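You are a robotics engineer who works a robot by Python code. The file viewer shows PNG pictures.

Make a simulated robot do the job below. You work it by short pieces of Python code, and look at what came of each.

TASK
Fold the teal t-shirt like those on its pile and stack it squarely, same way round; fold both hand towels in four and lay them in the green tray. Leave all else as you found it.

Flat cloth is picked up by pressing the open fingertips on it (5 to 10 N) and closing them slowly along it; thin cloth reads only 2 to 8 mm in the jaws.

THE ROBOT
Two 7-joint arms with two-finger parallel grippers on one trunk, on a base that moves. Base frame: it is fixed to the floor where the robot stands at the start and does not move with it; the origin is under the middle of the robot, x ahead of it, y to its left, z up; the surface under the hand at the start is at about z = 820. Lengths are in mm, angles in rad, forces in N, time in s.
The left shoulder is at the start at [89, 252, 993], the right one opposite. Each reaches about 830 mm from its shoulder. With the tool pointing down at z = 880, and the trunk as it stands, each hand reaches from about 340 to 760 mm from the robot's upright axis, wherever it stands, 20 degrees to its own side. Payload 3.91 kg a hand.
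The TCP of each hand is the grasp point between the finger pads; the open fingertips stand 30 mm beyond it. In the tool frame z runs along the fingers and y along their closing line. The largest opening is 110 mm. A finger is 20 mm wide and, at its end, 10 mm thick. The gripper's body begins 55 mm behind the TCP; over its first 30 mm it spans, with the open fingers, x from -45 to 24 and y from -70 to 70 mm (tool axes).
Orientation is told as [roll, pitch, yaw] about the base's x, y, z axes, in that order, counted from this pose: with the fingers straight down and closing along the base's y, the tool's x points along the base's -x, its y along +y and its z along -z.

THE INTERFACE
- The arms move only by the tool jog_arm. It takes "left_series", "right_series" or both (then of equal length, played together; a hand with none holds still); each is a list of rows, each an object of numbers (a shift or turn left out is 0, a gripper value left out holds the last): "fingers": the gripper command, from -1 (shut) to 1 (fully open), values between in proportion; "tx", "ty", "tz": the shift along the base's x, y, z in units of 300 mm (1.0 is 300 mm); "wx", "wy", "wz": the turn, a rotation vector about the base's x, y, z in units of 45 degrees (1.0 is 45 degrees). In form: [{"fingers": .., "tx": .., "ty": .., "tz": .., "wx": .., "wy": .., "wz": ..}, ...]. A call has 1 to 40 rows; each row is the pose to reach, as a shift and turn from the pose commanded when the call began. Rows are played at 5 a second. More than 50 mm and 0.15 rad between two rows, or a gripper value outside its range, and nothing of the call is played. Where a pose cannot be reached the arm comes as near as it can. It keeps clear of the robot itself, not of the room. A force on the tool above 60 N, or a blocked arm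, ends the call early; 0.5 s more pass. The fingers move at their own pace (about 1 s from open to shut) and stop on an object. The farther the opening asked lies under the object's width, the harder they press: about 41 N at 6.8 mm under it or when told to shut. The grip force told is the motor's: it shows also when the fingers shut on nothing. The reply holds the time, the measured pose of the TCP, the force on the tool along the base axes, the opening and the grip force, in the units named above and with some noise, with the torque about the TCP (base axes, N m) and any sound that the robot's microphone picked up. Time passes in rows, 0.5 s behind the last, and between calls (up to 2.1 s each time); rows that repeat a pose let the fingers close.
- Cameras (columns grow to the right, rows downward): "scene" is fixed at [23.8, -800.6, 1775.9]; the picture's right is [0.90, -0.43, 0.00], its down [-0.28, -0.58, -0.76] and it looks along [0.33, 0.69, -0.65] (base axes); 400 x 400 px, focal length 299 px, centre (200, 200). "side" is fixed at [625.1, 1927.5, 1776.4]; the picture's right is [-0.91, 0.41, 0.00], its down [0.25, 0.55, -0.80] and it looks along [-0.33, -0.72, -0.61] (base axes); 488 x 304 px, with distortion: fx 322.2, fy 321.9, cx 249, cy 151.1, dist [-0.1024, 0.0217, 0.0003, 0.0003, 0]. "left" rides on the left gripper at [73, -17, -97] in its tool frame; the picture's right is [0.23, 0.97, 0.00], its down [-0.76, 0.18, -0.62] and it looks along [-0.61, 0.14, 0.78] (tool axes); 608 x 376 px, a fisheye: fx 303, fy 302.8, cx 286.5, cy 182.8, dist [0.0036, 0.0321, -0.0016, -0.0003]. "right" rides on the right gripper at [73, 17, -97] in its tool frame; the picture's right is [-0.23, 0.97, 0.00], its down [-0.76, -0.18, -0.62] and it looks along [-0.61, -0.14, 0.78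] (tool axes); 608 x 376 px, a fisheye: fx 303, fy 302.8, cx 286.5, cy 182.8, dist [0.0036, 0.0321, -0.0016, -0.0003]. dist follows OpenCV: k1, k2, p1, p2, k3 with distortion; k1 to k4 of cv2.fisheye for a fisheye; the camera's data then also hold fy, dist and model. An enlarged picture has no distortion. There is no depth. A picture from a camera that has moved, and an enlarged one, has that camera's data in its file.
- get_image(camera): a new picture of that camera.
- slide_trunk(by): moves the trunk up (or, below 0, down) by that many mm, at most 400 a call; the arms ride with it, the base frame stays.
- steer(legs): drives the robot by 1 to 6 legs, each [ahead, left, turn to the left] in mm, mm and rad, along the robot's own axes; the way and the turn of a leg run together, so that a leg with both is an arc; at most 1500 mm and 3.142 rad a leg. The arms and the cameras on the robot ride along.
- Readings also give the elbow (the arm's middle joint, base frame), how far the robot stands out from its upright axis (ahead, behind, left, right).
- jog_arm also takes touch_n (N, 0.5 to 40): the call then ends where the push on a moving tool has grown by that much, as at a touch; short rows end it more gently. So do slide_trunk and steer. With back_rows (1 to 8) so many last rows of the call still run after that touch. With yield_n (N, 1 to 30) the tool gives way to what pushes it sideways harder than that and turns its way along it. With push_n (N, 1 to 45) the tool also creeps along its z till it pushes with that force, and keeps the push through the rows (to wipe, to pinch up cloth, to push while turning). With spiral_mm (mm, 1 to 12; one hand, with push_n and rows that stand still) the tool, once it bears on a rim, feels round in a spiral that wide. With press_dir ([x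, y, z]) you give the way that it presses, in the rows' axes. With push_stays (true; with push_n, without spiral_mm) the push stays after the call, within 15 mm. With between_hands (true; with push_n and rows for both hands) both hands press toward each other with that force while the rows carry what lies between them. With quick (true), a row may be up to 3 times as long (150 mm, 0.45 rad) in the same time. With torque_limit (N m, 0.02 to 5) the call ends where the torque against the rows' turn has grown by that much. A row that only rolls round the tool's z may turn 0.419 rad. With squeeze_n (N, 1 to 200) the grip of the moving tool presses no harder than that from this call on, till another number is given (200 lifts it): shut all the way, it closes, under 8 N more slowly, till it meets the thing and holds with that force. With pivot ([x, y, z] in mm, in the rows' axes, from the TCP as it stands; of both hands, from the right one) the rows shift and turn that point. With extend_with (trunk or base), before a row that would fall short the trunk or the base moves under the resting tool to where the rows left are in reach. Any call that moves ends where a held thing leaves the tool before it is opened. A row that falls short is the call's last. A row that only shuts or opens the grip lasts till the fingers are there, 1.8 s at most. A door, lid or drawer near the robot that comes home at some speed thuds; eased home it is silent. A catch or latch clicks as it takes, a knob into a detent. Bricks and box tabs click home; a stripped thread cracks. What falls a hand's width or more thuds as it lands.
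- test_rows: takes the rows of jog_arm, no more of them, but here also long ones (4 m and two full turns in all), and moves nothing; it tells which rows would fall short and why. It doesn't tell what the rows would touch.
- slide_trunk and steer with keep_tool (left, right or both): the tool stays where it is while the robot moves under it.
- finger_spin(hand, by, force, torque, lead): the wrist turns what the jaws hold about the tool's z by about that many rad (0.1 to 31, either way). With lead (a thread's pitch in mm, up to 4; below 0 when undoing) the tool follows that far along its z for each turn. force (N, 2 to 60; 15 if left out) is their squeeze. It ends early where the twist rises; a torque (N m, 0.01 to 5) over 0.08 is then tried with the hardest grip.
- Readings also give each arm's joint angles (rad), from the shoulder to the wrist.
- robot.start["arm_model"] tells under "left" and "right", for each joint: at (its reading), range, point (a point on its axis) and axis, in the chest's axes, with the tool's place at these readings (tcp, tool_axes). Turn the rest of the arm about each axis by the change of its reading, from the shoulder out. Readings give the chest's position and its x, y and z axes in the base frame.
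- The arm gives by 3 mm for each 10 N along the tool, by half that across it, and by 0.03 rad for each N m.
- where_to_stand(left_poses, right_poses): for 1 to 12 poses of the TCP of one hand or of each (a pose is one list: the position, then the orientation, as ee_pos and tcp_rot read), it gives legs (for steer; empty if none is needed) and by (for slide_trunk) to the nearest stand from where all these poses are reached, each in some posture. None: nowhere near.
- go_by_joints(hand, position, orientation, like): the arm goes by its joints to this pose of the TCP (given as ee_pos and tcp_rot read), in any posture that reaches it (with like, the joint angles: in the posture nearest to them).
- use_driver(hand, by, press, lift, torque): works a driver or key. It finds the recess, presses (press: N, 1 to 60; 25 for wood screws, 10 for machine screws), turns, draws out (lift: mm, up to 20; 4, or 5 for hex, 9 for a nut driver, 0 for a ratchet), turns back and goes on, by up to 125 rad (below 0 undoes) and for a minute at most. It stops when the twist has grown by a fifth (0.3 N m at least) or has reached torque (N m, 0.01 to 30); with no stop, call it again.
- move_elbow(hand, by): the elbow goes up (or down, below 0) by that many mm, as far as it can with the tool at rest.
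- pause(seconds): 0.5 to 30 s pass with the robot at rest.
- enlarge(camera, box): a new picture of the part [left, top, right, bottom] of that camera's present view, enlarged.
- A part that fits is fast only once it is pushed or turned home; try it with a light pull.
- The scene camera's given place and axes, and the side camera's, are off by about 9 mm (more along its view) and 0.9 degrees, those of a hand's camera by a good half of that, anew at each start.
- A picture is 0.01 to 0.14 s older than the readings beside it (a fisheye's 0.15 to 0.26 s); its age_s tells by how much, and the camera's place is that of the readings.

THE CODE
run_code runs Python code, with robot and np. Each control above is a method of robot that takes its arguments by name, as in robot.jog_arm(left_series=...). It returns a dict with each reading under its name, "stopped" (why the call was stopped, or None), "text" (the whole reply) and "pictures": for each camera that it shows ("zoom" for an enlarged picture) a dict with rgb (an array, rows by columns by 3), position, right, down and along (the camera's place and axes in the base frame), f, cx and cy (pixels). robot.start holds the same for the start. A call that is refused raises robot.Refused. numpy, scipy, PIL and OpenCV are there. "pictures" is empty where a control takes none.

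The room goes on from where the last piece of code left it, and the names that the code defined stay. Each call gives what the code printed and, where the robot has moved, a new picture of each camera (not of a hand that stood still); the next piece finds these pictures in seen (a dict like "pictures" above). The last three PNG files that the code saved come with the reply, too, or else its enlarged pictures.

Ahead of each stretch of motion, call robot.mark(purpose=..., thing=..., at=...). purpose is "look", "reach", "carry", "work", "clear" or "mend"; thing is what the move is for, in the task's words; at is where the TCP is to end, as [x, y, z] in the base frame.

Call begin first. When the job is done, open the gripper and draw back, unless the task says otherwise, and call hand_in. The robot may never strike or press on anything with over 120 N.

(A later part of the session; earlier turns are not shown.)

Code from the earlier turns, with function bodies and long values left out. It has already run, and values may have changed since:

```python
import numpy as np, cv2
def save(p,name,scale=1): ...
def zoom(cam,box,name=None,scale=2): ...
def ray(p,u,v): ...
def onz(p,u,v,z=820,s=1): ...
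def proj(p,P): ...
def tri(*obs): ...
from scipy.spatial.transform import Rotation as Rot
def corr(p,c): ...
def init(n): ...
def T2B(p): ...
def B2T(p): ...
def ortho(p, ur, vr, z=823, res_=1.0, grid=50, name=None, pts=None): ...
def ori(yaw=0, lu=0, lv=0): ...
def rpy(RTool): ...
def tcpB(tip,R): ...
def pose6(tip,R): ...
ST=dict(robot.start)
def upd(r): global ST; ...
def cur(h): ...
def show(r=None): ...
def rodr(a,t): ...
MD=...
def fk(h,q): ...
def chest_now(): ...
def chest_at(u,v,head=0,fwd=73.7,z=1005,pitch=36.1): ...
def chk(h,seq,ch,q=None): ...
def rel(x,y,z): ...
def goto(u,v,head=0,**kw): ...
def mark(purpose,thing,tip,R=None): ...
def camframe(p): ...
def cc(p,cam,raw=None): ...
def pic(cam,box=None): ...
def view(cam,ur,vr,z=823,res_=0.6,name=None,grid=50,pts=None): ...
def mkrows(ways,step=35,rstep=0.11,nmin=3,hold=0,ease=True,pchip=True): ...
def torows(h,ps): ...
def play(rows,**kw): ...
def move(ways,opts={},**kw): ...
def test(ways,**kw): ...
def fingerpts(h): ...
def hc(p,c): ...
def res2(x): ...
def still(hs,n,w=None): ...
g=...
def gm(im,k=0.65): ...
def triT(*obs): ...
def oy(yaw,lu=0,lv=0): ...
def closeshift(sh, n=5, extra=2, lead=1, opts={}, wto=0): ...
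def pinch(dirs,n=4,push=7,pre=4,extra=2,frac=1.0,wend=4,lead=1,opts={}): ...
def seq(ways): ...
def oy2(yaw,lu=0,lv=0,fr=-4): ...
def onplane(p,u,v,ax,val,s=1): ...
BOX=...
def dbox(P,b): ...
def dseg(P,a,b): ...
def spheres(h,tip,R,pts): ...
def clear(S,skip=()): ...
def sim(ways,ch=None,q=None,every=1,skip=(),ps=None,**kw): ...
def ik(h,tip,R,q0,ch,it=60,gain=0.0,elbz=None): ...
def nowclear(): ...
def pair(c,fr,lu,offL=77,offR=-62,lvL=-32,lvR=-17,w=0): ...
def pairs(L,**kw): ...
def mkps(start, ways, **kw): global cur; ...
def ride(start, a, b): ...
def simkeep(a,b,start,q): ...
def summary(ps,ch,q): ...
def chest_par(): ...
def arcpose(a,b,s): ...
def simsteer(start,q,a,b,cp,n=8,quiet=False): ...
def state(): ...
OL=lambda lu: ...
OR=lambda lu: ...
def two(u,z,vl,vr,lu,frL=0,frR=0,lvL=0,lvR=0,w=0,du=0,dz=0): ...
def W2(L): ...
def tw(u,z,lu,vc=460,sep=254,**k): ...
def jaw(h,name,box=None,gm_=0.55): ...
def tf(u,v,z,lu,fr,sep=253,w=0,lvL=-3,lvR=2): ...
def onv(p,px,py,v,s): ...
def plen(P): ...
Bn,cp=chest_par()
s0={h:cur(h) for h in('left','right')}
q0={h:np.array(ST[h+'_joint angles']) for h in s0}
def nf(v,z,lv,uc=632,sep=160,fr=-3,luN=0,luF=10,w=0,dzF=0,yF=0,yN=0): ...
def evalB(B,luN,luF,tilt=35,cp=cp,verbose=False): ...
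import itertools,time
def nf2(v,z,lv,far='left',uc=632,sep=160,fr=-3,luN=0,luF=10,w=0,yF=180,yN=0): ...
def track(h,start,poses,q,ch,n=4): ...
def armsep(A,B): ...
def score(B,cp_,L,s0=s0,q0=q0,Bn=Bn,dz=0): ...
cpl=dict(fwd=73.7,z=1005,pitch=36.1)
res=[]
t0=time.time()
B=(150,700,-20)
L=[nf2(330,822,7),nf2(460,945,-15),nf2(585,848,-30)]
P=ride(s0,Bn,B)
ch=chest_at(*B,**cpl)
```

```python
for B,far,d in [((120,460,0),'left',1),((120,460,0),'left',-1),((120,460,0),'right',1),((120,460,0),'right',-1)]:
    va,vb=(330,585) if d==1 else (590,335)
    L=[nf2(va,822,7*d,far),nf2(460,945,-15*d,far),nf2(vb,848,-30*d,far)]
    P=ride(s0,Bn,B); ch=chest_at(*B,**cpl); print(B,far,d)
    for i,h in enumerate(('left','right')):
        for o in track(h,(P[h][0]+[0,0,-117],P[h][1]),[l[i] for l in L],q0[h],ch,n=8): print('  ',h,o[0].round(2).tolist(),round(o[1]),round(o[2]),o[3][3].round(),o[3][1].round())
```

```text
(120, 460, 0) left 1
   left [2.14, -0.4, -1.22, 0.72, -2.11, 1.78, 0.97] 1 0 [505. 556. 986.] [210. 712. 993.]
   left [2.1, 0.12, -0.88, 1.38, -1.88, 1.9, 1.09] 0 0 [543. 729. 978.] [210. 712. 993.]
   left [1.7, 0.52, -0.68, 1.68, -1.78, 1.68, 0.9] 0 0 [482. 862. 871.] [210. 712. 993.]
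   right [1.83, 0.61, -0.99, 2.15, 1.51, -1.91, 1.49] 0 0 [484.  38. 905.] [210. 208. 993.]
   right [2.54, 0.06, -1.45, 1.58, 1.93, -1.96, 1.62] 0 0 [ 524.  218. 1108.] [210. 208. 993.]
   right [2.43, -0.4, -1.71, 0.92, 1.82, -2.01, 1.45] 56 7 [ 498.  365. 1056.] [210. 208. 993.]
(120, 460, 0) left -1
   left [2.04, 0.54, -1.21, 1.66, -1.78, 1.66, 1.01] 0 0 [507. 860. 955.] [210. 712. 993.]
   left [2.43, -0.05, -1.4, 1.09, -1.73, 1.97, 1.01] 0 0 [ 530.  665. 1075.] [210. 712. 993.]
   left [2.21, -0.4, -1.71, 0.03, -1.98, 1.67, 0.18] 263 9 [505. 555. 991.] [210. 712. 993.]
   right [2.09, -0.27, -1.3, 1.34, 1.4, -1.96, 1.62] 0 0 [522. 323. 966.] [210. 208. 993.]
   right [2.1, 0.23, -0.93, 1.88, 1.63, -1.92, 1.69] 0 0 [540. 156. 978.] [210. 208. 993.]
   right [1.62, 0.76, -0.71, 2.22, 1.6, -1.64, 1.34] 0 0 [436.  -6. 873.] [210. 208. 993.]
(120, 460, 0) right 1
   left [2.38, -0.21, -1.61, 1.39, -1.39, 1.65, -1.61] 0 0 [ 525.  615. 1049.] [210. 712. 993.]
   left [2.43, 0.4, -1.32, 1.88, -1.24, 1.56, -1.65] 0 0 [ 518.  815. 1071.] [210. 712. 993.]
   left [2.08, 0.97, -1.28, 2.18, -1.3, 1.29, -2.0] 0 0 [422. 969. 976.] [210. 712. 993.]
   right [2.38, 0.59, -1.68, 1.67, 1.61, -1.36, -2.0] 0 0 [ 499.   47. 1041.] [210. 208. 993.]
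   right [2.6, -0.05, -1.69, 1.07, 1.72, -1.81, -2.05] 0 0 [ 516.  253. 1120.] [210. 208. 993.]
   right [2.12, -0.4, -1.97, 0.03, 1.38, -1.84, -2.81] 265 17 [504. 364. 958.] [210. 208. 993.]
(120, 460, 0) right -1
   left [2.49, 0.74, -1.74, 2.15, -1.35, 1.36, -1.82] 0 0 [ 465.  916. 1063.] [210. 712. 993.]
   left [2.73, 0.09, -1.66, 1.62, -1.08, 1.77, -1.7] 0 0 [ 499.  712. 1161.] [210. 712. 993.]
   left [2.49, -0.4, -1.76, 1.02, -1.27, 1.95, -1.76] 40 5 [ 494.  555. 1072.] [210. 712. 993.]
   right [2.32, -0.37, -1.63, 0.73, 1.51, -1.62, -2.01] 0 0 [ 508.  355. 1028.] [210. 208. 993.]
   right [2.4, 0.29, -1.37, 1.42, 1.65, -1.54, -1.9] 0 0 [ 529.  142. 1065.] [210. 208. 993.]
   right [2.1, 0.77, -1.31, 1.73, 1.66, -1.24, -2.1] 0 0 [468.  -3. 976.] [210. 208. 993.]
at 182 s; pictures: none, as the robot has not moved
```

```python
res=[];t0=time.time()
for far,d in [('left',1),('right',-1),('left',-1),('right',1)]:
    va,vb=(330,585) if d==1 else (590,335)
    for luN,luF in [(5,15),(15,25)]:
      L=[nf2(va,822,7*d,far,luN=min(luN,5),luF=min(luF,15)),nf2(460,935,-12*d,far,luN=luN,luF=luF),nf2(vb,848,-26*d,far,luN=luN,luF=luF)]
      for ub,dv,hd in itertools.product((110,180),(-180,-120,-60,0,60,120,180),(-25,-12,0,12,25)):
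        B=(ub,460+dv,hd)
        s=score(B,cpl,L)
        if s: res.append((far,d,(luN,luF),B,s))
    print(far,d,len(res),time.time()-t0)
for x in sorted(res,key=lambda x:-min((x[4][0]+20)/100,x[4][1]/100,x[4][3]*3))[:25]: print(x)
```

```text
left 1 7 4.132104158401489
right -1 12 7.396690607070923
left -1 18 11.161354303359985
right 1 28 14.914644002914429
('right', 1, (15, 25), (180, 400, 12), (2, 39, 'elbow-shelf', np.float64(0.06), np.float64(1.03)))
('right', -1, (5, 15), (180, 340, 12), (18, 23, 'fore-shelf', np.float64(0.05), np.float64(0.87)))
('right', -1, (15, 25), (180, 340, 12), (18, 27, 'elbow-shelf', np.float64(0.05), np.float64(0.87)))
('right', -1, (15, 25), (110, 280, 25), (3, 49, 'elbow-shelf', np.float64(0.03), np.float64(0.45)))
('right', 1, (5, 15), (180, 400, 12), (4, 37, 'elbow-shelf', np.float64(0.02), np.float64(0.83)))
('right', 1, (15, 25), (110, 340, 25), (-10, 56, 'elbow-shelf', np.float64(0.02), np.float64(0.75)))
('right', 1, (5, 15), (110, 520, 0), (-19, 32, 'elbow-fan', np.float64(0.0), np.float64(0.75)))
('right', 1, (5, 15), (180, 520, 0), (-2, 6, 'elbow-fan', np.float64(0.0), np.float64(1.17)))
('right', 1, (15, 25), (110, 520, 0), (-15, 49, 'elbow-fan', np.float64(0.0), np.float64(1.03)))
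('right', 1, (5, 15), (180, 580, -12), (-21, 19, 'elbow-fan', np.float64(0.0), np.float64(1.11)))
('right', 1, (5, 15), (110, 340, 25), (-25, 56, 'elbow-shelf', np.float64(0.02), np.float64(0.32)))
('right', -1, (5, 15), (180, 280, 25), (18, -9, 'elbow-shelf', np.float64(0.04), np.float64(0.92)))
('right', 1, (15, 25), (180, 340, 25), (8, -10, 'elbow-shelf', np.float64(0.08), np.float64(1.05)))
('right', 1, (5, 15), (180, 340, 25), (15, -13, 'elbow-shelf', np.float64(0.08), np.float64(0.88)))
('right', -1, (15, 25), (180, 280, 25), (18, -15, 'elbow-shelf', np.float64(0.06), np.float64(0.92)))
('left', -1, (15, 25), (110, 520, -12), (-29, -26, 'elbow-fan', np.float64(0.02), np.float64(0.73)))
('left', -1, (5, 15), (180, 580, -25), (7, -30, 'elbow-fan', np.float64(0.02), np.float64(0.9)))
('left', -1, (15, 25), (180, 580, -25), (3, -30, 'elbow-fan', np.float64(0.02), np.float64(1.09)))
('left', -1, (5, 15), (180, 520, -12), (-4, -33, 'elbow-fan', np.float64(0.03), np.float64(0.86)))
('left', -1, (15, 25), (180, 520, -12), (-5, -33, 'elbow-fan', np.float64(0.04), np.float64(1.07)))
('left', 1, (5, 15), (180, 400, 12), (-30, -52, 'elbow-pile', np.float64(0.0), np.float64(1.15)))
('left', 1, (15, 25), (180, 400, 12), (-34, -52, 'elbow-pile', np.float64(0.0), np.float64(1.15)))
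('left', -1, (15, 25), (110, 340, 12), (-44, -52, 'elbow-pile', np.float64(0.01), np.float64(1.0)))
('left', 1, (5, 15), (180, 580, -12), (2, -68, 'elbow-fan', np.float64(0.0), np.float64(0.86)))
('left', 1, (5, 15), (180, 640, -25), (10, -68, 'elbow-fan', np.float64(0.04), np.float64(0.91)))
at 182 s; pictures: none, as the robot has not moved
```

```python
res=[];t0=time.time()
for far,d in [('left',1),('right',-1),('left',-1),('right',1)]:
    va,vb=(330,585) if d==1 else (590,335)
    for luN,luF in [(10,12),(20,22)]:
      L=[nf2(va,822,7*d,far,luN=min(luN,8),luF=min(luF,12)),nf2(460,935,-12*d,far,luN=luN,luF=luF),nf2(vb,848,-26*d,far,luN=luN,luF=luF)]
      for ub,dv,hd in itertools.product((150,200),(-180,-120,-60,0,60,120,180),(-25,-12,0,12,25)):
        B=(ub,460+dv,hd)
        s=score(B,cp,L)
        if s: res.append((far,d,(luN,luF),B,s))
    print(far,d,len(res),time.time()-t0)
for x in sorted(res,key=lambda x:-min((x[4][0]+20)/100,x[4][1]/100,x[4][3]*3))[:25]: print(x)
```

```text
left 1 2 3.7453856468200684
right -1 3 6.608225584030151
left -1 7 10.198009967803955
right 1 11 13.349707841873169
('left', -1, (10, 12), (200, 580, -25), (22, 45, 'elbow-fan', np.float64(0.04), np.float64(0.73)))
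('left', -1, (20, 22), (200, 580, -25), (22, 44, 'elbow-pile', np.float64(0.04), np.float64(0.94)))
('right', 1, (20, 22), (150, 340, 25), (17, 29, 'fore-shelf', np.float64(0.04), np.float64(0.64)))
('left', -1, (20, 22), (150, 580, -25), (6, 53, 'elbow-fan', np.float64(0.03), np.float64(0.71)))
('left', -1, (20, 22), (200, 520, -12), (15, 35, 'elbow-pile', np.float64(0.03), np.float64(0.94)))
('right', 1, (20, 22), (200, 400, 12), (27, 32, 'fore-shelf', np.float64(0.0), np.float64(0.9)))
('right', 1, (20, 22), (200, 340, 25), (31, -11, 'elbow-tray', np.float64(0.06), np.float64(0.9)))
('right', 1, (10, 12), (200, 340, 25), (35, -16, 'elbow-tray', np.float64(0.06), np.float64(0.71)))
('left', 1, (20, 22), (200, 640, -25), (28, -22, 'elbow-fan', np.float64(0.06), np.float64(0.73)))
('right', -1, (20, 22), (200, 280, 25), (39, -27, 'elbow-tray', np.float64(0.0), np.float64(0.75)))
('left', 1, (10, 12), (200, 640, -25), (28, -33, 'elbow-fan', np.float64(0.06), np.float64(0.73)))
at 182 s; pictures: none, as the robot has not moved
```

```python
def score2(B,cp_,L):
    P=ride(s0,Bn,B); ch=chest_at(*B,**cp_); O={}
    for i,h in enumerate(('left','right')):
        O[h]=track(h,(P[h][0]+[0,0,cp_['z']-cp['z']],P[h][1]),[l[i] for l in L],q0[h],ch)
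        if O[h][-1][1]>3: return None
    am=min(armsep(a[4],b[4]) for a,b in zip(O['left'],O['right']))
    cl=min(clear(o[4],('table',)) for h in O for o in O[h])
    q6=max(abs(o[0][5]) for h in O for o in O[h]); q2=min(o[0][1] for h in O for o in O[h]); e4=min(o[0][3] for h in O for o in O[h])
    return round(am),round(cl[0]),cl[1],float(round(q6,2)),float(round(q2,2)),float(round(e4,2))
def val(s): return min((s[0]+20)/70,s[1]/70,(2.05-s[3])/0.35,(s[4]+0.45)/0.35,s[5]/0.9)
t0=time.time()
for far,d in [('left',1),('right',-1),('left',-1),('right',1)]:
    va,vb=(330,585) if d==1 else (590,335)
    for nm,L in [('grip',[nf2(va,822,7*d,far,luN=8,luF=12),nf2(460,935,0,far,luN=18,luF=20)]),('rel',[nf2(460,935,-5*d,far,luN=18,luF=20),nf2(vb,848,-26*d,far,luN=15,luF=18)])]:
        res=[]
        for ub,vb_,hd in itertools.product((130,190),range(220,720,60),(-24,-12,0,12,24)):
            s=score2((ub,vb_,hd),cp,L)
            if s: res.append((round(val(s),2),(ub,vb_,hd),s))
        print(far,d,nm,round(time.time()-t0))
        for x in sorted(res,reverse=True)[:4]: print('    ',x)
```

```text
left 1 grip 2
     (0.43, (130, 460, -24), (23, 65, 'fore-pile', 1.9, -0.27, 1.43))
     (0.4, (130, 580, -24), (20, 69, 'fore-shelf', 1.91, -0.12, 0.81))
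     (0.4, (130, 520, -24), (25, 69, 'fore-shelf', 1.91, -0.1, 1.18))
     (0.37, (130, 520, -12), (11, 68, 'fore-pile', 1.92, -0.27, 0.74))
left 1 rel 4
     (0.23, (130, 520, 0), (-1, 19, 'elbow-fan', 1.97, -0.25, 1.39))
     (0.14, (190, 460, 12), (-10, 22, 'elbow-shelf', 1.96, -0.23, 1.54))
     (0.13, (130, 640, -24), (29, 9, 'elbow-fan', 1.97, -0.34, 1.47))
     (0.07, (190, 520, 12), (1, 5, 'elbow-fan', 1.96, -0.2, 1.39))
right -1 grip 6
     (0.8, (190, 580, 0), (36, 95, 'elbow-shelf', 1.4, -0.14, 1.52))
     (0.79, (190, 520, 0), (35, 85, 'fore-shelf', 1.43, -0.09, 1.32))
     (0.76, (130, 520, 12), (33, 91, 'fore-shelf', 1.41, -0.16, 1.35))
     (0.71, (130, 460, 24), (41, 60, 'elbow-shelf', 1.49, -0.2, 1.43))
right -1 rel 7
     (0.81, (190, 340, 0), (37, 66, 'body-pile', 1.61, -0.16, 1.45))
     (0.77, (130, 280, 12), (40, 66, 'body-pile', 1.51, -0.18, 1.25))
     (0.69, (130, 220, 12), (35, 64, 'fore-shelf', 1.5, -0.21, 0.94))
     (0.64, (130, 340, 0), (25, 66, 'body-pile', 1.59, -0.12, 1.19))
left -1 grip 10
     (0.4, (130, 700, -24), (25, 28, 'elbow-fan', 1.91, -0.04, 1.21))
     (0.31, (130, 700, -12), (9, 28, 'elbow-fan', 1.94, -0.31, 0.8))
     (0.31, (130, 640, -24), (29, 37, 'elbow-fan', 1.94, -0.2, 1.47))
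     (0.29, (130, 640, -12), (17, 29, 'elbow-fan', 1.95, -0.07, 1.17))
left -1 rel 11
     (0.37, (130, 520, -24), (7, 66, 'body-pile', 1.92, -0.08, 0.96))
     (0.31, (130, 460, -24), (18, 62, 'fore-pile', 1.94, -0.25, 1.28))
     (0.29, (130, 400, -12), (5, 46, 'fore-pile', 1.95, -0.21, 1.23))
     (0.26, (190, 460, -12), (18, 55, 'elbow-pile', 1.96, -0.15, 1.19))
right 1 grip 13
     (0.66, (190, 400, 0), (30, 46, 'fore-shelf', 1.42, -0.09, 1.59))
     (0.66, (130, 340, 12), (31, 46, 'fore-shelf', 1.4, -0.13, 1.42))
     (0.64, (130, 280, 12), (34, 45, 'fore-shelf', 1.42, -0.06, 1.17))
     (0.61, (190, 340, 0), (34, 43, 'fore-shelf', 1.4, -0.13, 1.38))
right 1 rel 15
     (0.79, (190, 520, 12), (40, 55, 'elbow-tray', 1.71, -0.1, 1.43))
     (0.77, (130, 460, 24), (34, 55, 'elbow-shelf', 1.72, -0.13, 1.25))
     (0.76, (190, 580, 0), (33, 103, 'fore-shelf', 1.64, -0.11, 1.4))
     (0.67, (130, 520, 12), (27, 97, 'fore-shelf', 1.66, -0.09, 1.19))
at 182 s; pictures: none, as the robot has not moved
```

```python
Bg=(170,405,10)
def nfr(v,z,lv,luN=8,luF=12,w=0,uc=624,sep=155,fr=-3.5,**k): return nf2(v,z,lv,'right',uc=uc,sep=sep,fr=fr,luN=luN,luF=luF,w=w,**k)
pre=nfr(335,925,5,w=44,luN=5,luF=12)
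preN=ride({'left':pre[0],'right':pre[1]},Bg,Bn)
print({h:preN[h][0].round() for h in preN})
ways={}
for h in('left','right'):
    t,R,w=cur(h); zt=R[:,2]
    mid=(t-zt*70+[0,0,25])
    ways[h]=[(t+[0,0,3],R,14),(t+[-2,0,8],R,26),(t-zt*35+[-4,0,8],R,30),(mid*0.6+preN[h][0]*0.4+[0,0,10],Rot.from_rotvec(0.35*Rot.from_matrix(preN[h][1]@R.T).as_rotvec()).as_matrix()@R,36),preN[h]]
rows,ps=mkrows(ways,step=35,rstep=0.125,ease=False)
print(len(rows['left_series']),robot.test_rows(**rows)['text'])
q=sim(None,ps=ps,every=2,skip=('table',))
P=simsteer(preN,q,Bn,Bg,cp)
```

```text
{'left': array([348., 338., 925.]), 'right': array([498., 302., 925.])}
17 every row is in reach
 | l [538 591 863] err 0/0 elb [ 332  905 1083] clr 174 fore-fan | r [522 337 864] err 0/0 elb [ 333   36 1063] clr 118 cam-pile | arms 122 cam/body
 | l [499 578 897] err 0/0 elb [ 334  905 1105] clr 205 elbow-fan | r [504 335 898] err 0/0 elb [ 330   27 1084] clr 141 cam-pile | arms 113 cam/body
 | l [468 534 921] err 0/0 elb [ 352  873 1133] clr 215 elbow-fan | r [497 329 922] err 0/0 elb [ 321   13 1109] clr 151 cam-pile | arms 92 cam/body
 | l [442 491 930] err 0/0 elb [ 368  833 1154] clr 224 elbow-fan | r [495 323 931] err 0/0 elb [ 313    3 1123] clr 156 cam-pile | arms 82 cam/wrist
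 | l [419 458 930] err 0/0 elb [ 377  796 1164] clr 232 elbow-fan | r [495 318 931] err 0/0 elb [ 310    0 1130] clr 158 cam-pile | arms 54 body/body
 | l [397 426 930] err 0/0 elb [ 383  756 1171] clr 245 elbow-fan | r [496 314 930] err 0/0 elb [ 309   -1 1136] clr 152 body-pile | arms 30 body/body
 | l [378 395 929] err 0/0 elb [ 384  714 1174] clr 250 body-pile | r [496 310 929] err 0/0 elb [ 311    2 1141] clr 146 body-pile | arms 23 body/body
 | l [361 366 927] err 0/0 elb [ 381  671 1174] clr 227 body-pile | r [497 306 928] err 0/0 elb [ 315    7 1144] clr 143 body-pile | arms 27 body/wrist
 | l [348 338 925] err 0/0 elb [ 372  628 1171] clr 211 body-pile | r [498 302 925] err 0/0 elb [ 320   15 1147] clr 141 body-pile | arms 22 fore/fore
steer [ 10. 459.   1.] | l [373. 337. 925.] clr 193 body-table | r [524. 304. 925.] clr 138 body-pile
steer [ 33. 450.   2.] | l [397. 335. 925.] clr 180 body-pile | r [550. 306. 925.] clr 131 cam-shelf
steer [ 55. 441.   4.] | l [422. 335. 925.] clr 169 body-pile | r [575. 308. 925.] clr 108 cam-shelf
steer [ 78. 433.   5.] | l [447. 335. 925.] clr 161 body-pile | r [600. 312. 925.] clr 86 cam-shelf
steer [101. 425.   6.] | l [472. 335. 925.] clr 157 body-pile | r [626. 315. 925.] clr 68 cam-shelf
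steer [124. 418.   7.] | l [497. 336. 925.] clr 157 body-pile | r [651. 320. 925.] clr 54 cam-shelf
steer [147. 411.   9.] | l [522. 338. 925.] clr 158 body-pile | r [676. 325. 925.] clr 49 cam-shelf
steer [170. 405.  10.] | l [547. 340. 925.] clr 159 body-pile | r [701. 330. 925.] clr 34 fore-shelf
   steer worst (34, 'fore-shelf', 'right', np.float64(1.0))
at 182 s; pictures: scene, side
```

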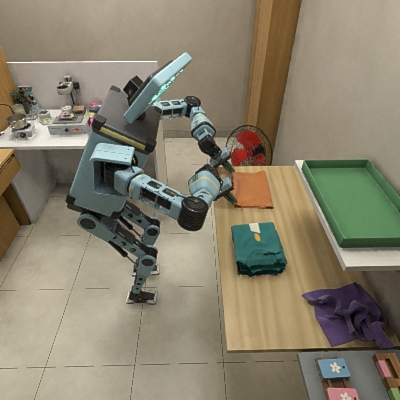

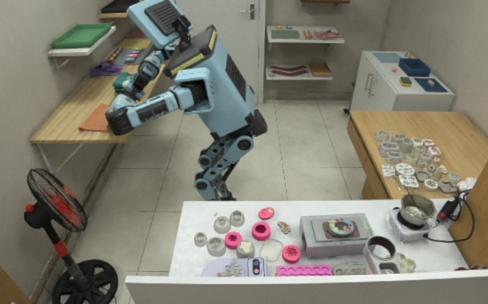

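```python
def relrows(segs,first=None):
    # segs: list of (base pose,(left pose,right pose)); expressed for the present base
    Bn_,_=chest_par(); W={'left':[],'right':[]}
    for B_,p in segs:
        m=ride({'left':p[0],'right':p[1]},B_,Bn_)
        for h in W: W[h].append(m[h])
    return W
def variant(far,d,B1,B2,tilt=28):
    va,vb=(335,585) if d==1 else (582,332)
    f=lambda v,z,lv,luN=8,luF=12,w=0: nf2(v,z,lv,far,uc=624,sep=155,fr=-3.5,luN=luN,luF=luF,w=w)
    sh=B2[1]-B1[1]
    segs=[(B1,f(va,925,5*d,5,12,44)),(B1,f(va,825,8*d,w=44)),(B1,f(va+80*d,918,-5*d,12,15)),(B2,f(va+80*d+sh,918,-12*d,12,15)),(B2,f(vb,848,-tilt*d,12,15))]
    W=relrows(segs)
    for h in W: t,R,w=cur(h); W[h]=[(t-R[:,2]*70+[0,0,25],R,30)]+W[h]
    print(far,d,B1,B2,robot.test_rows(**seq(W))['text'])
variant('right',1,(170,420,5),(170,510,5))
variant('left',-1,(170,510,-8),(170,420,-8))
variant('left',1,(170,420,-8),(170,510,-8))
variant('left',-1,(170,460,-8),(170,460,-8))
variant('left',1,(170,520,-12),(170,520,-12))
```

```text
right 1 (170, 420, 5) (170, 510, 5) every row is in reach
left -1 (170, 510, -8) (170, 420, -8) every row is in reach
left 1 (170, 420, -8) (170, 510, -8) right hand would fall short: row 6 (row 6: the arm would meet the robot's body; short by 57.0 mm and 0.157 rad; no clear posture reaches the last pose from here; it does with the base 0.0 mm ahead and 100.0 to the left; it does with the tool turned by [0.506, -0.122, 0.105] rad about the base axes; with extend_with the robot looks for a place from which the rows are in reach)
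left -1 (170, 460, -8) (170, 460, -8) left hand would fall short: row 6 (row 6: the arm would meet the robot's body; short by 12.0 mm and 0.017 rad; no clear posture reaches the last pose from here; it does with the base 0.0 mm ahead and -100.0 to the left; it does with the tool turned by [-0.227, 0.105, -0.052] rad about the base axes; with extend_with the robot looks for a place from which the rows are in reach)
right hand would fall short: row 2, 3 (row 2: the arm would meet the robot's body; short by 46.0 mm and 0.192 rad; another posture of the arm reaches the last pose; with extend_with the robot looks for a place from which the rows are in reach)
left 1 (170, 520, -12) (170, 520, -12) right hand would fall short: row 6 (row 6: the arm would meet the robot's body; short by 72.0 mm and 0.105 rad; no clear posture reaches the last pose from here; it does with the base 0.0 mm ahead and 100.0 to the left; it does with the tool turned by [0.506, -0.087, 0.105] rad about the base axes; with extend_with the robot looks for a place from which the rows are in reach)
at 182 s; pictures: scene, side
```

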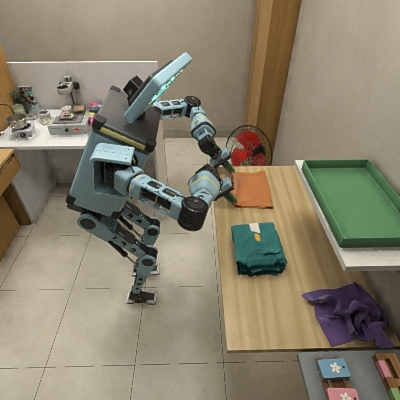

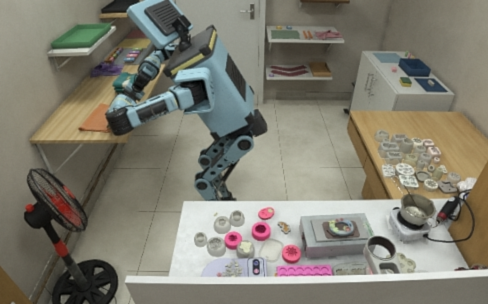

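```python
Bg=(170,510,-8)
def nfl(v,z,lv,luN=8,luF=12,w=0,uc=628,sep=150,fr=-3.5,**k): return nf2(v,z,lv,'left',uc=uc,sep=sep,fr=fr,luN=luN,luF=luF,w=w,**k)
pre=nfl(580,925,-5,w=44,luN=5,luF=10,sep=156)
preN=ride({'left':pre[0],'right':pre[1]},Bg,Bn)
print({h:preN[h][0].round() for h in preN})
ways={}
for h in('left','right'):
    t,R,w=cur(h); zt=R[:,2]
    mid=(t-zt*70+[0,0,25])
    ways[h]=[(t+[0,0,3],R,14),(t+[-2,0,8],R,26),(t-zt*35+[-4,0,8],R,30),(mid*0.6+preN[h][0]*0.4+[0,0,10],Rot.from_rotvec(0.35*Rot.from_matrix(preN[h][1]@R.T).as_rotvec()).as_matrix()@R,36),preN[h]]
first={h:[ways[h][0],ways[h][1],(ways[h][1][0]+[-2,0,2],ways[h][1][1],28)] for h in ways}
st={h:first[h][-1] for h in first}
ps=mkps(st,{h:ways[h][2:] for h in ways},step=35,rstep=0.125)
allp={h:first[h]+[(p[0],p[1],max(p[2],28)) for p in ps[h]] for h in ps}
rows=seq(allp)
tt=robot.test_rows(**rows)['text']; print(len(rows['left_series']),tt)
q=summary(allp,chest_now(),q0)
P=simsteer(preN,q,Bn,Bg,cp,quiet=True)
if 'every row' in tt:
    mark('clear','orange hand towel',preN['right'][0],preN['right'][1])
    r=play(rows)
    a=view('side',(480,800),(290,640),z=826,res_=0.5,name='a.png')
    b=view('scene',(480,800),(290,640),z=826,res_=0.5,name='b.png')
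```

```text
{'left': array([510., 607., 925.]), 'right': array([355., 595., 925.])}
21 every row is in reach
   worst (102, 'cam-pile', 'right', 0) err 0 arms 3 {'left': [1.93, 0.64, -1.3, 1.88, -1.77, 1.65, 1.28], 'right': [1.96, -0.21, -1.39, 1.61, 1.39, -1.88, 1.7]}
   steer worst (106, 'elbow-fan', 'left', np.float64(1.0))
Traceback (most recent call last):
  File "code115", line 21, in <module>
    r=play(rows)
  File "code16", line 42, in play
    r=upd(robot.jog_arm(**rows,**kw))
          ~~~~~~~~~~~~~^^^^^^^^^^^^^
Refused: row 9 steps farther than a row can; nothing moved
at 182 s; pictures: scene, side
```

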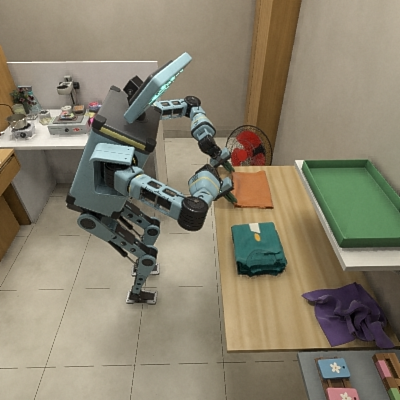

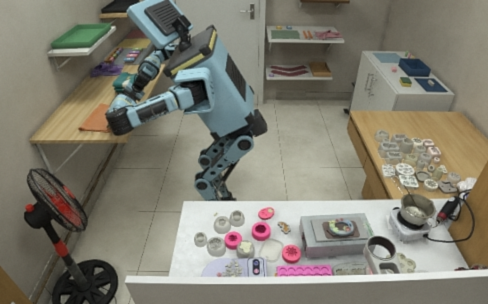

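```python
def maxstep(rows):
    m=0;a=0
    for L in rows.values():
        p=np.zeros(3);R=Rot.identity()
        for r_ in L:
            p2=np.array([r_.get(k,0) for k in('tx','ty','tz')])*300; R2=Rot.from_rotvec(np.array([r_.get(k,0) for k in('wx','wy','wz')])*np.pi/4)
            m=max(m,np.linalg.norm(p2-p)); a=max(a,(R2*R.inv()).magnitude()); p,R=p2,R2
    return round(m,1),round(a,3)
for rs in (0.115,0.105,0.095):
    ps=mkps(st,{h:ways[h][2:] for h in ways},step=35,rstep=rs)
    allp={h:first[h]+[(p[0],p[1],max(p[2],28)) for p in ps[h]] for h in ps}
    rows=seq(allp); print(maxstep(rows),len(rows['left_series']))
    if maxstep(rows)[1]<0.148 and maxstep(rows)[0]<49: break
tt=robot.test_rows(**rows)['text']; print(tt)
if 'every row' in tt:
    mark('clear','orange hand towel',preN['right'][0],preN['right'][1])
    r=play(rows)
    a=view('side',(480,800),(290,640),z=826,res_=0.5,name='a.png')
    b=view('scene',(480,800),(290,640),z=826,res_=0.5,name='b.png')
```

```text
(np.float64(27.8), 0.136) 23
every row is in reach
left tip [509.4 607.9 925.3] z [0.17, -0.07, -0.98] w 43.7 gf 0.0 F [ 0.   0.2 -0.1] elb [ 338.  894. 1078.] q [1.93, 0.64, -1.3, 1.88, -1.77, 1.66, 1.28]
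right tip [354.8 595.3 924.5] z [0.1, -0.08, -0.99] w 43.1 gf 0.0 F [ 0.2 -0.5 -0.4] elb [ 376.  307. 1139.] q [2.16, -0.19, -1.55, 1.61, 1.58, -1.68, 1.72]
t 186.5 base [-11.7 468.8] 0.0 chest [  38.3  467.4 1121.4]
>> left joints allow a turn about the tool's z of: [4.189, -1.745]
>> right joints allow a turn about the tool's z of: [1.222, -4.712]
at 187 s; pictures: scene, right, left, side, a.png, b.png
```

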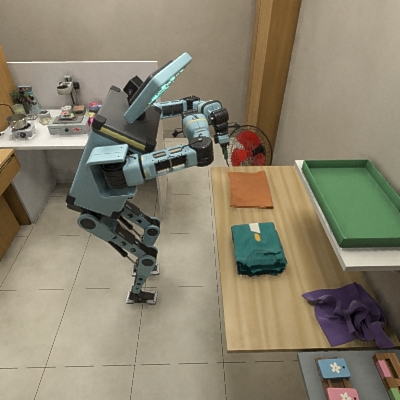

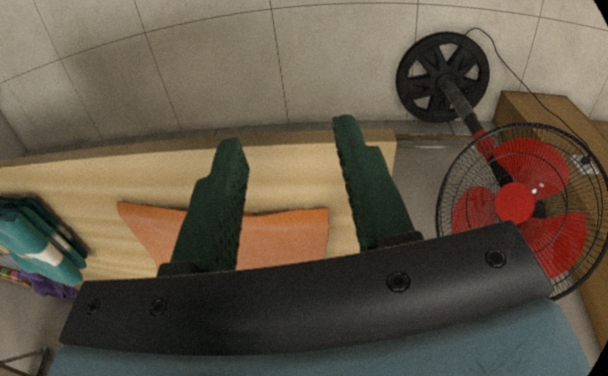

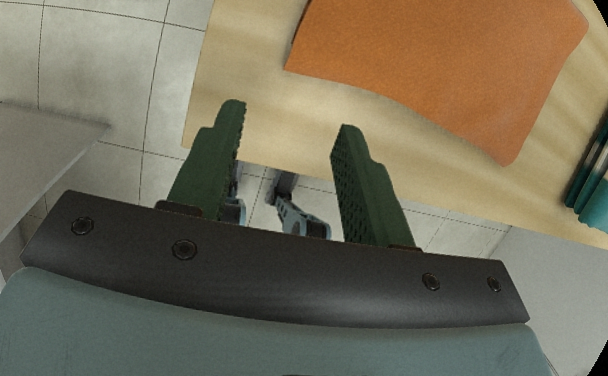

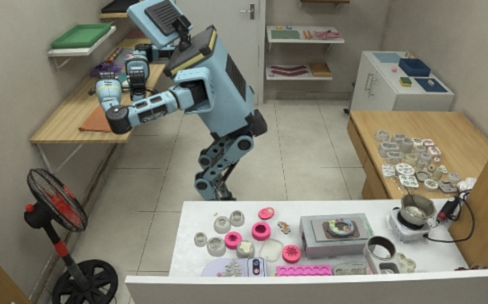

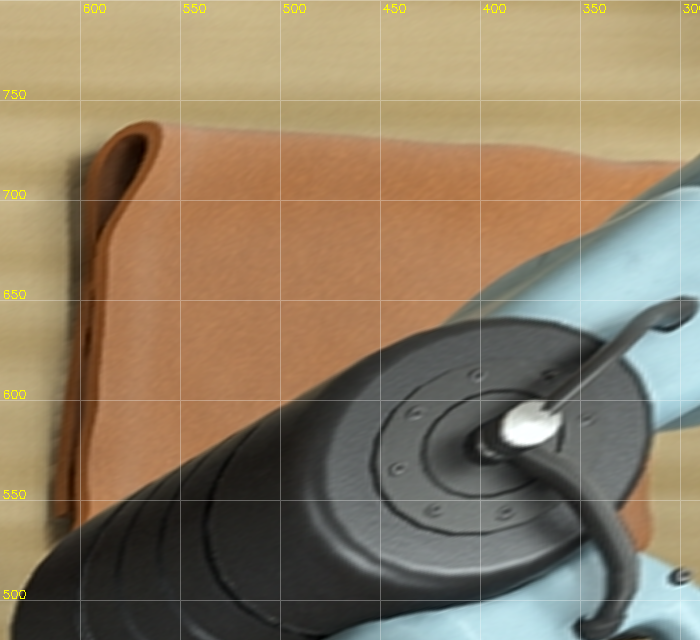

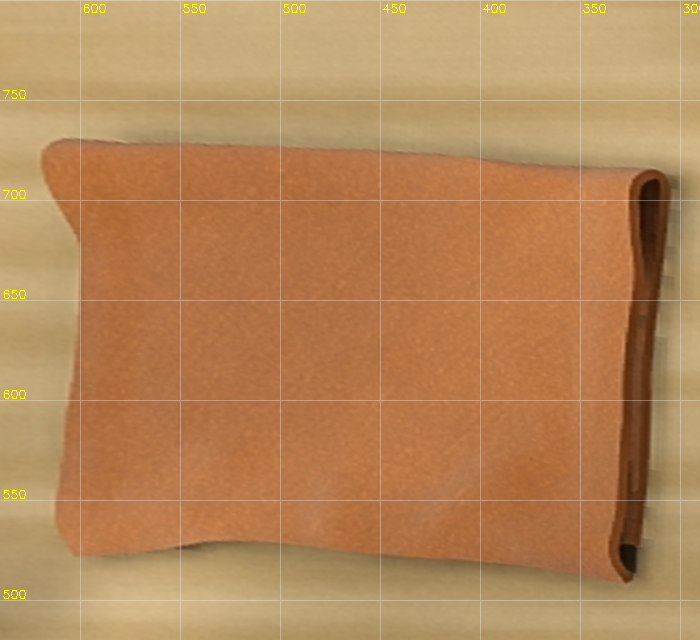

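```python
save(g(pic('scene',[220,162,280,217])),'a.png',2)
save(g(pic('left',[250,0,600,200])),'b.png',1.5)
c=view('left',(480,800),(290,640),z=826,res_=0.5,name='c.png')
```

```text
at 187 s; pictures: a.png, b.png, c.png
```

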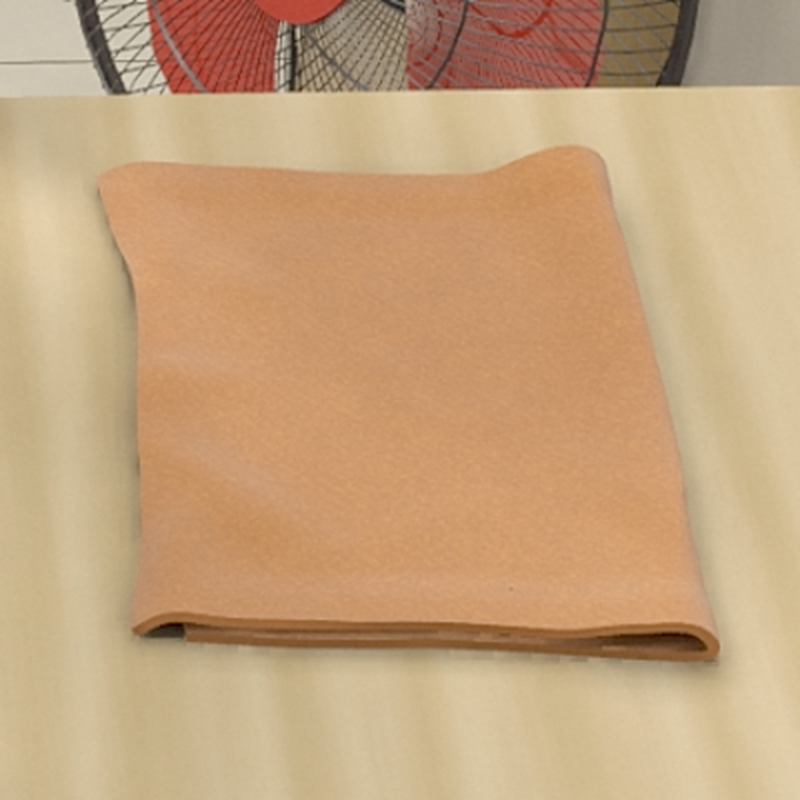

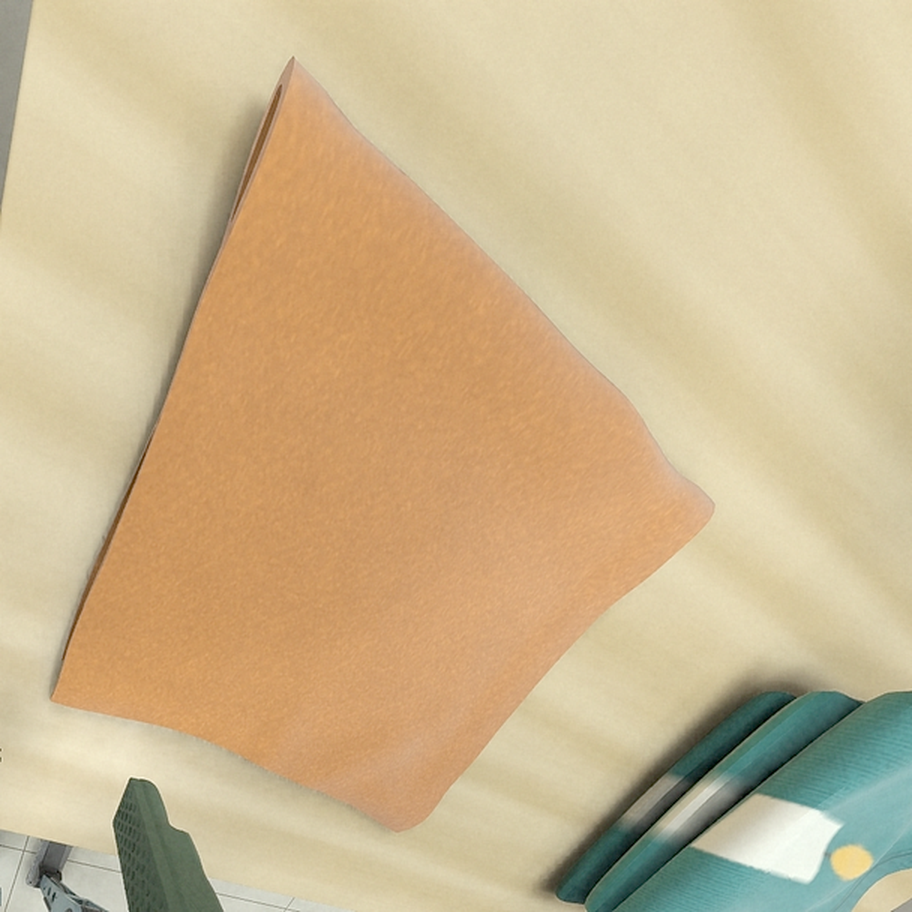

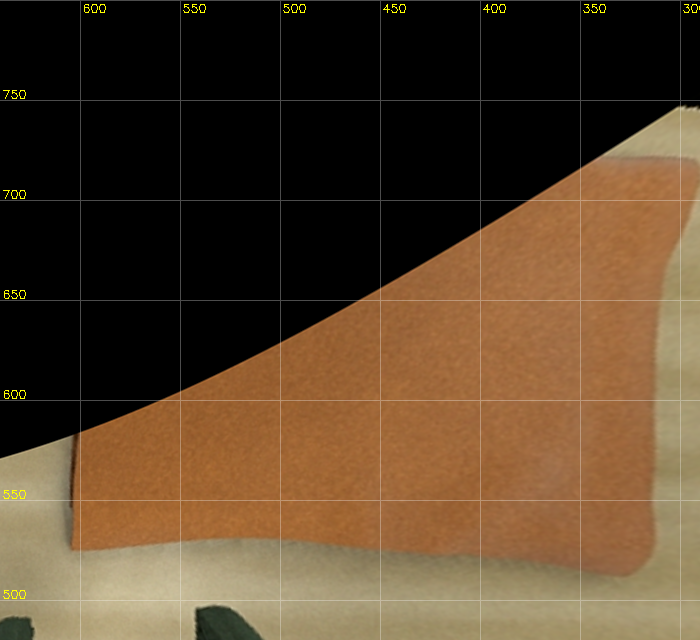

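```python
Bn,cp=chest_par(); s0={h:cur(h) for h in('left','right')}; q0={h:np.array(ST[h+'_joint angles']) for h in s0}
P=simsteer(s0,q0,Bn,Bg,cp,quiet=True)
mark('reach','orange hand towel',P['right'][0],P['right'][1])
r=goto(*Bg); show(r); print(r['stopped']); nowclear()
a=view('left',(500,780),(500,680),z=826,res_=0.3,name='a.png',grid=20)
b=view('right',(500,780),(500,680),z=826,res_=0.3,name='b.png',grid=20)
```

```text
steer worst (105, 'elbow-fan', 'left', np.float64(0.75))
leg [178.5, 53.83, -0.14]
left tip [704.6 574.6 925.3] z [0.17, -0.09, -0.98] w 43.7 gf 0.1 F [ 0.1  0.  -0.1] elb [ 576.  882. 1078.] q [1.93, 0.64, -1.3, 1.88, -1.77, 1.66, 1.28]
right tip [549.8 583.6 924.6] z [0.09, -0.1, -0.99] w 43.1 gf 0.2 F [ 0.  -0.1  0. ] elb [ 530.  296. 1139.] q [2.16, -0.19, -1.55, 1.61, 1.58, -1.68, 1.72]
t 188.6 base [167.7 513.7] -8.1 chest [ 218.3  501.  1121.4]
None
left clearance 105 elbow-fan
right clearance 140 elbow-shelf
at 189 s; pictures: scene, right, left, side, a.png, b.png
```

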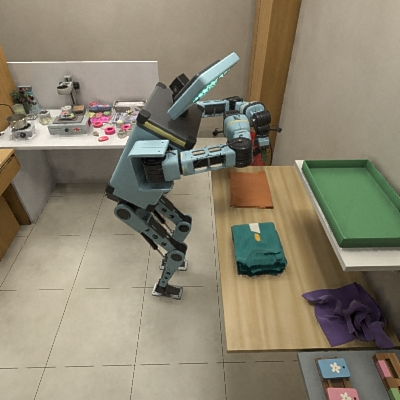

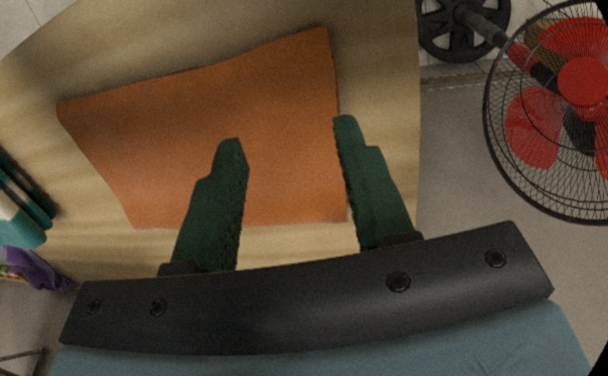

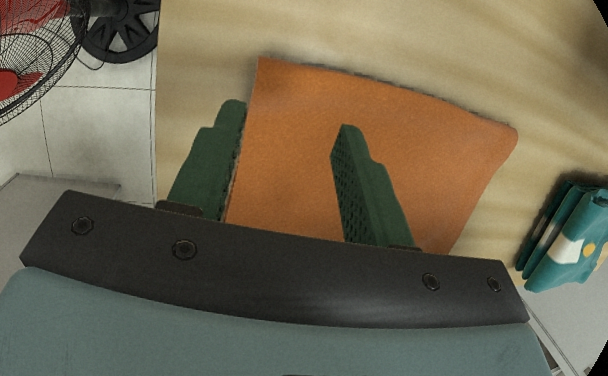

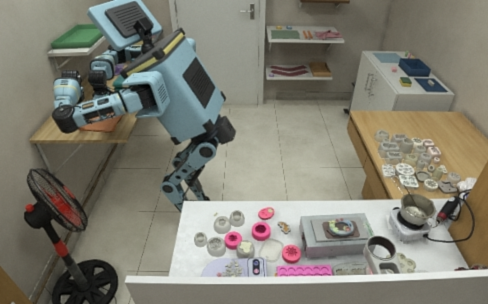

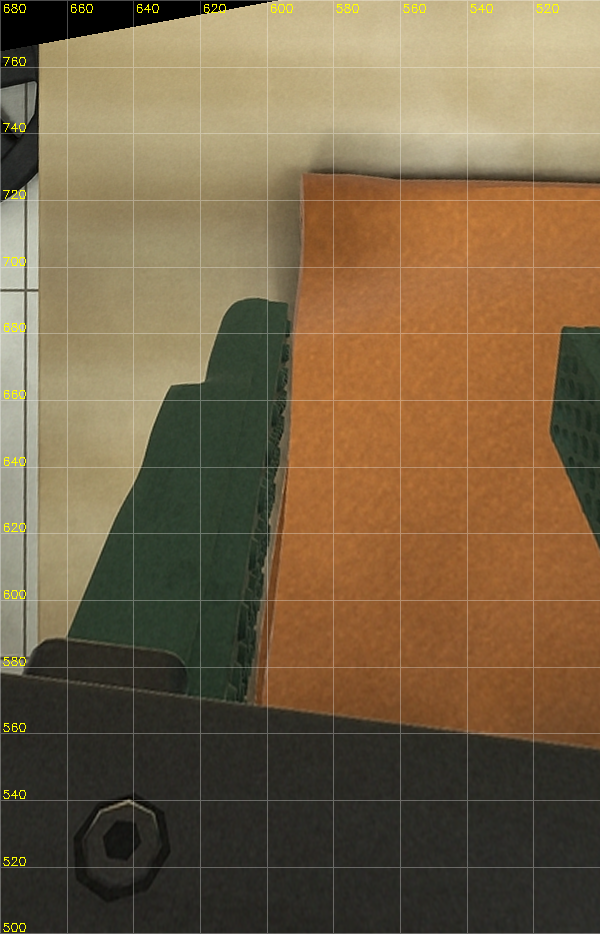

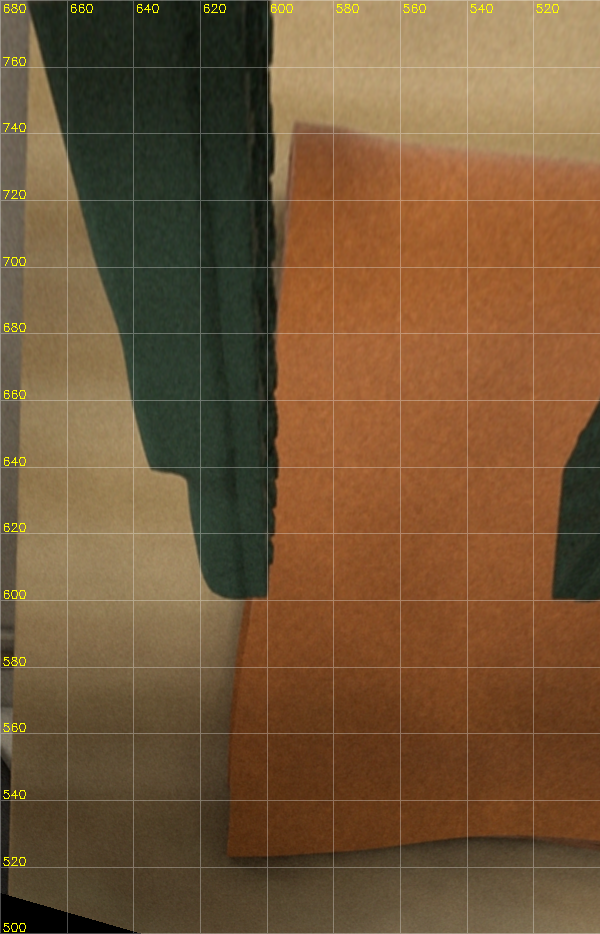

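```python
GL=(np.array([704,573.5,838.]),oy2(180,9,-8,-4),44); GR=(np.array([555,594,836.]),oy2(0,5,-8,-4),44)
rows,ps=mkrows({'left':[GL],'right':[GR]},step=30)
print(robot.test_rows(**rows)['text']); summary(ps,chest_now(),q0:={h:np.array(ST[h+'_joint angles']) for h in ps})
mark('reach','orange hand towel',GR[0]-[0,0,11],GR[1])
r=play(rows)
save(g(pic('left',[180,0,420,200])),'a.png',1.3); save(g(pic('right',[180,0,420,200])),'b.png',1.3); save(g(pic('side',[75,105,125,140])),'c.png',1.5)
```

```text
every row is in reach
   worst (61, 'elbow-fan', 'left', 4) err 0 arms 4 {'left': [1.77, 0.68, -1.36, 1.87, -1.9, 1.47, 1.24], 'right': [2.03, -0.27, -1.71, 1.5, 1.47, -1.59, 1.7]}
left tip [704.  573.3 837.7] z [0.14, -0.15, -0.98] w 43.7 gf 0.1 F [ 0.1  0.4 -0.2] elb [ 563.  893. 1031.] q [1.76, 0.67, -1.35, 1.87, -1.9, 1.48, 1.24]
right tip [555.9 593.4 835.2] z [0.07, -0.14, -0.99] w 43.1 gf 0.0 F [ 0.  -0.1 -0.1] elb [ 526.  319. 1090.] q [2.02, -0.26, -1.7, 1.5, 1.46, -1.6, 1.69]
t 190.1 base [167.9 513.7] -8.1 chest [ 218.9  501.  1121.5]
>> left joints allow a turn about the tool's z of: [4.189, -1.92]
>> right joints allow a turn about the tool's z of: [1.222, -0.175]
at 190 s; pictures: scene, right, left, side, a.png, b.png, c.png
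```

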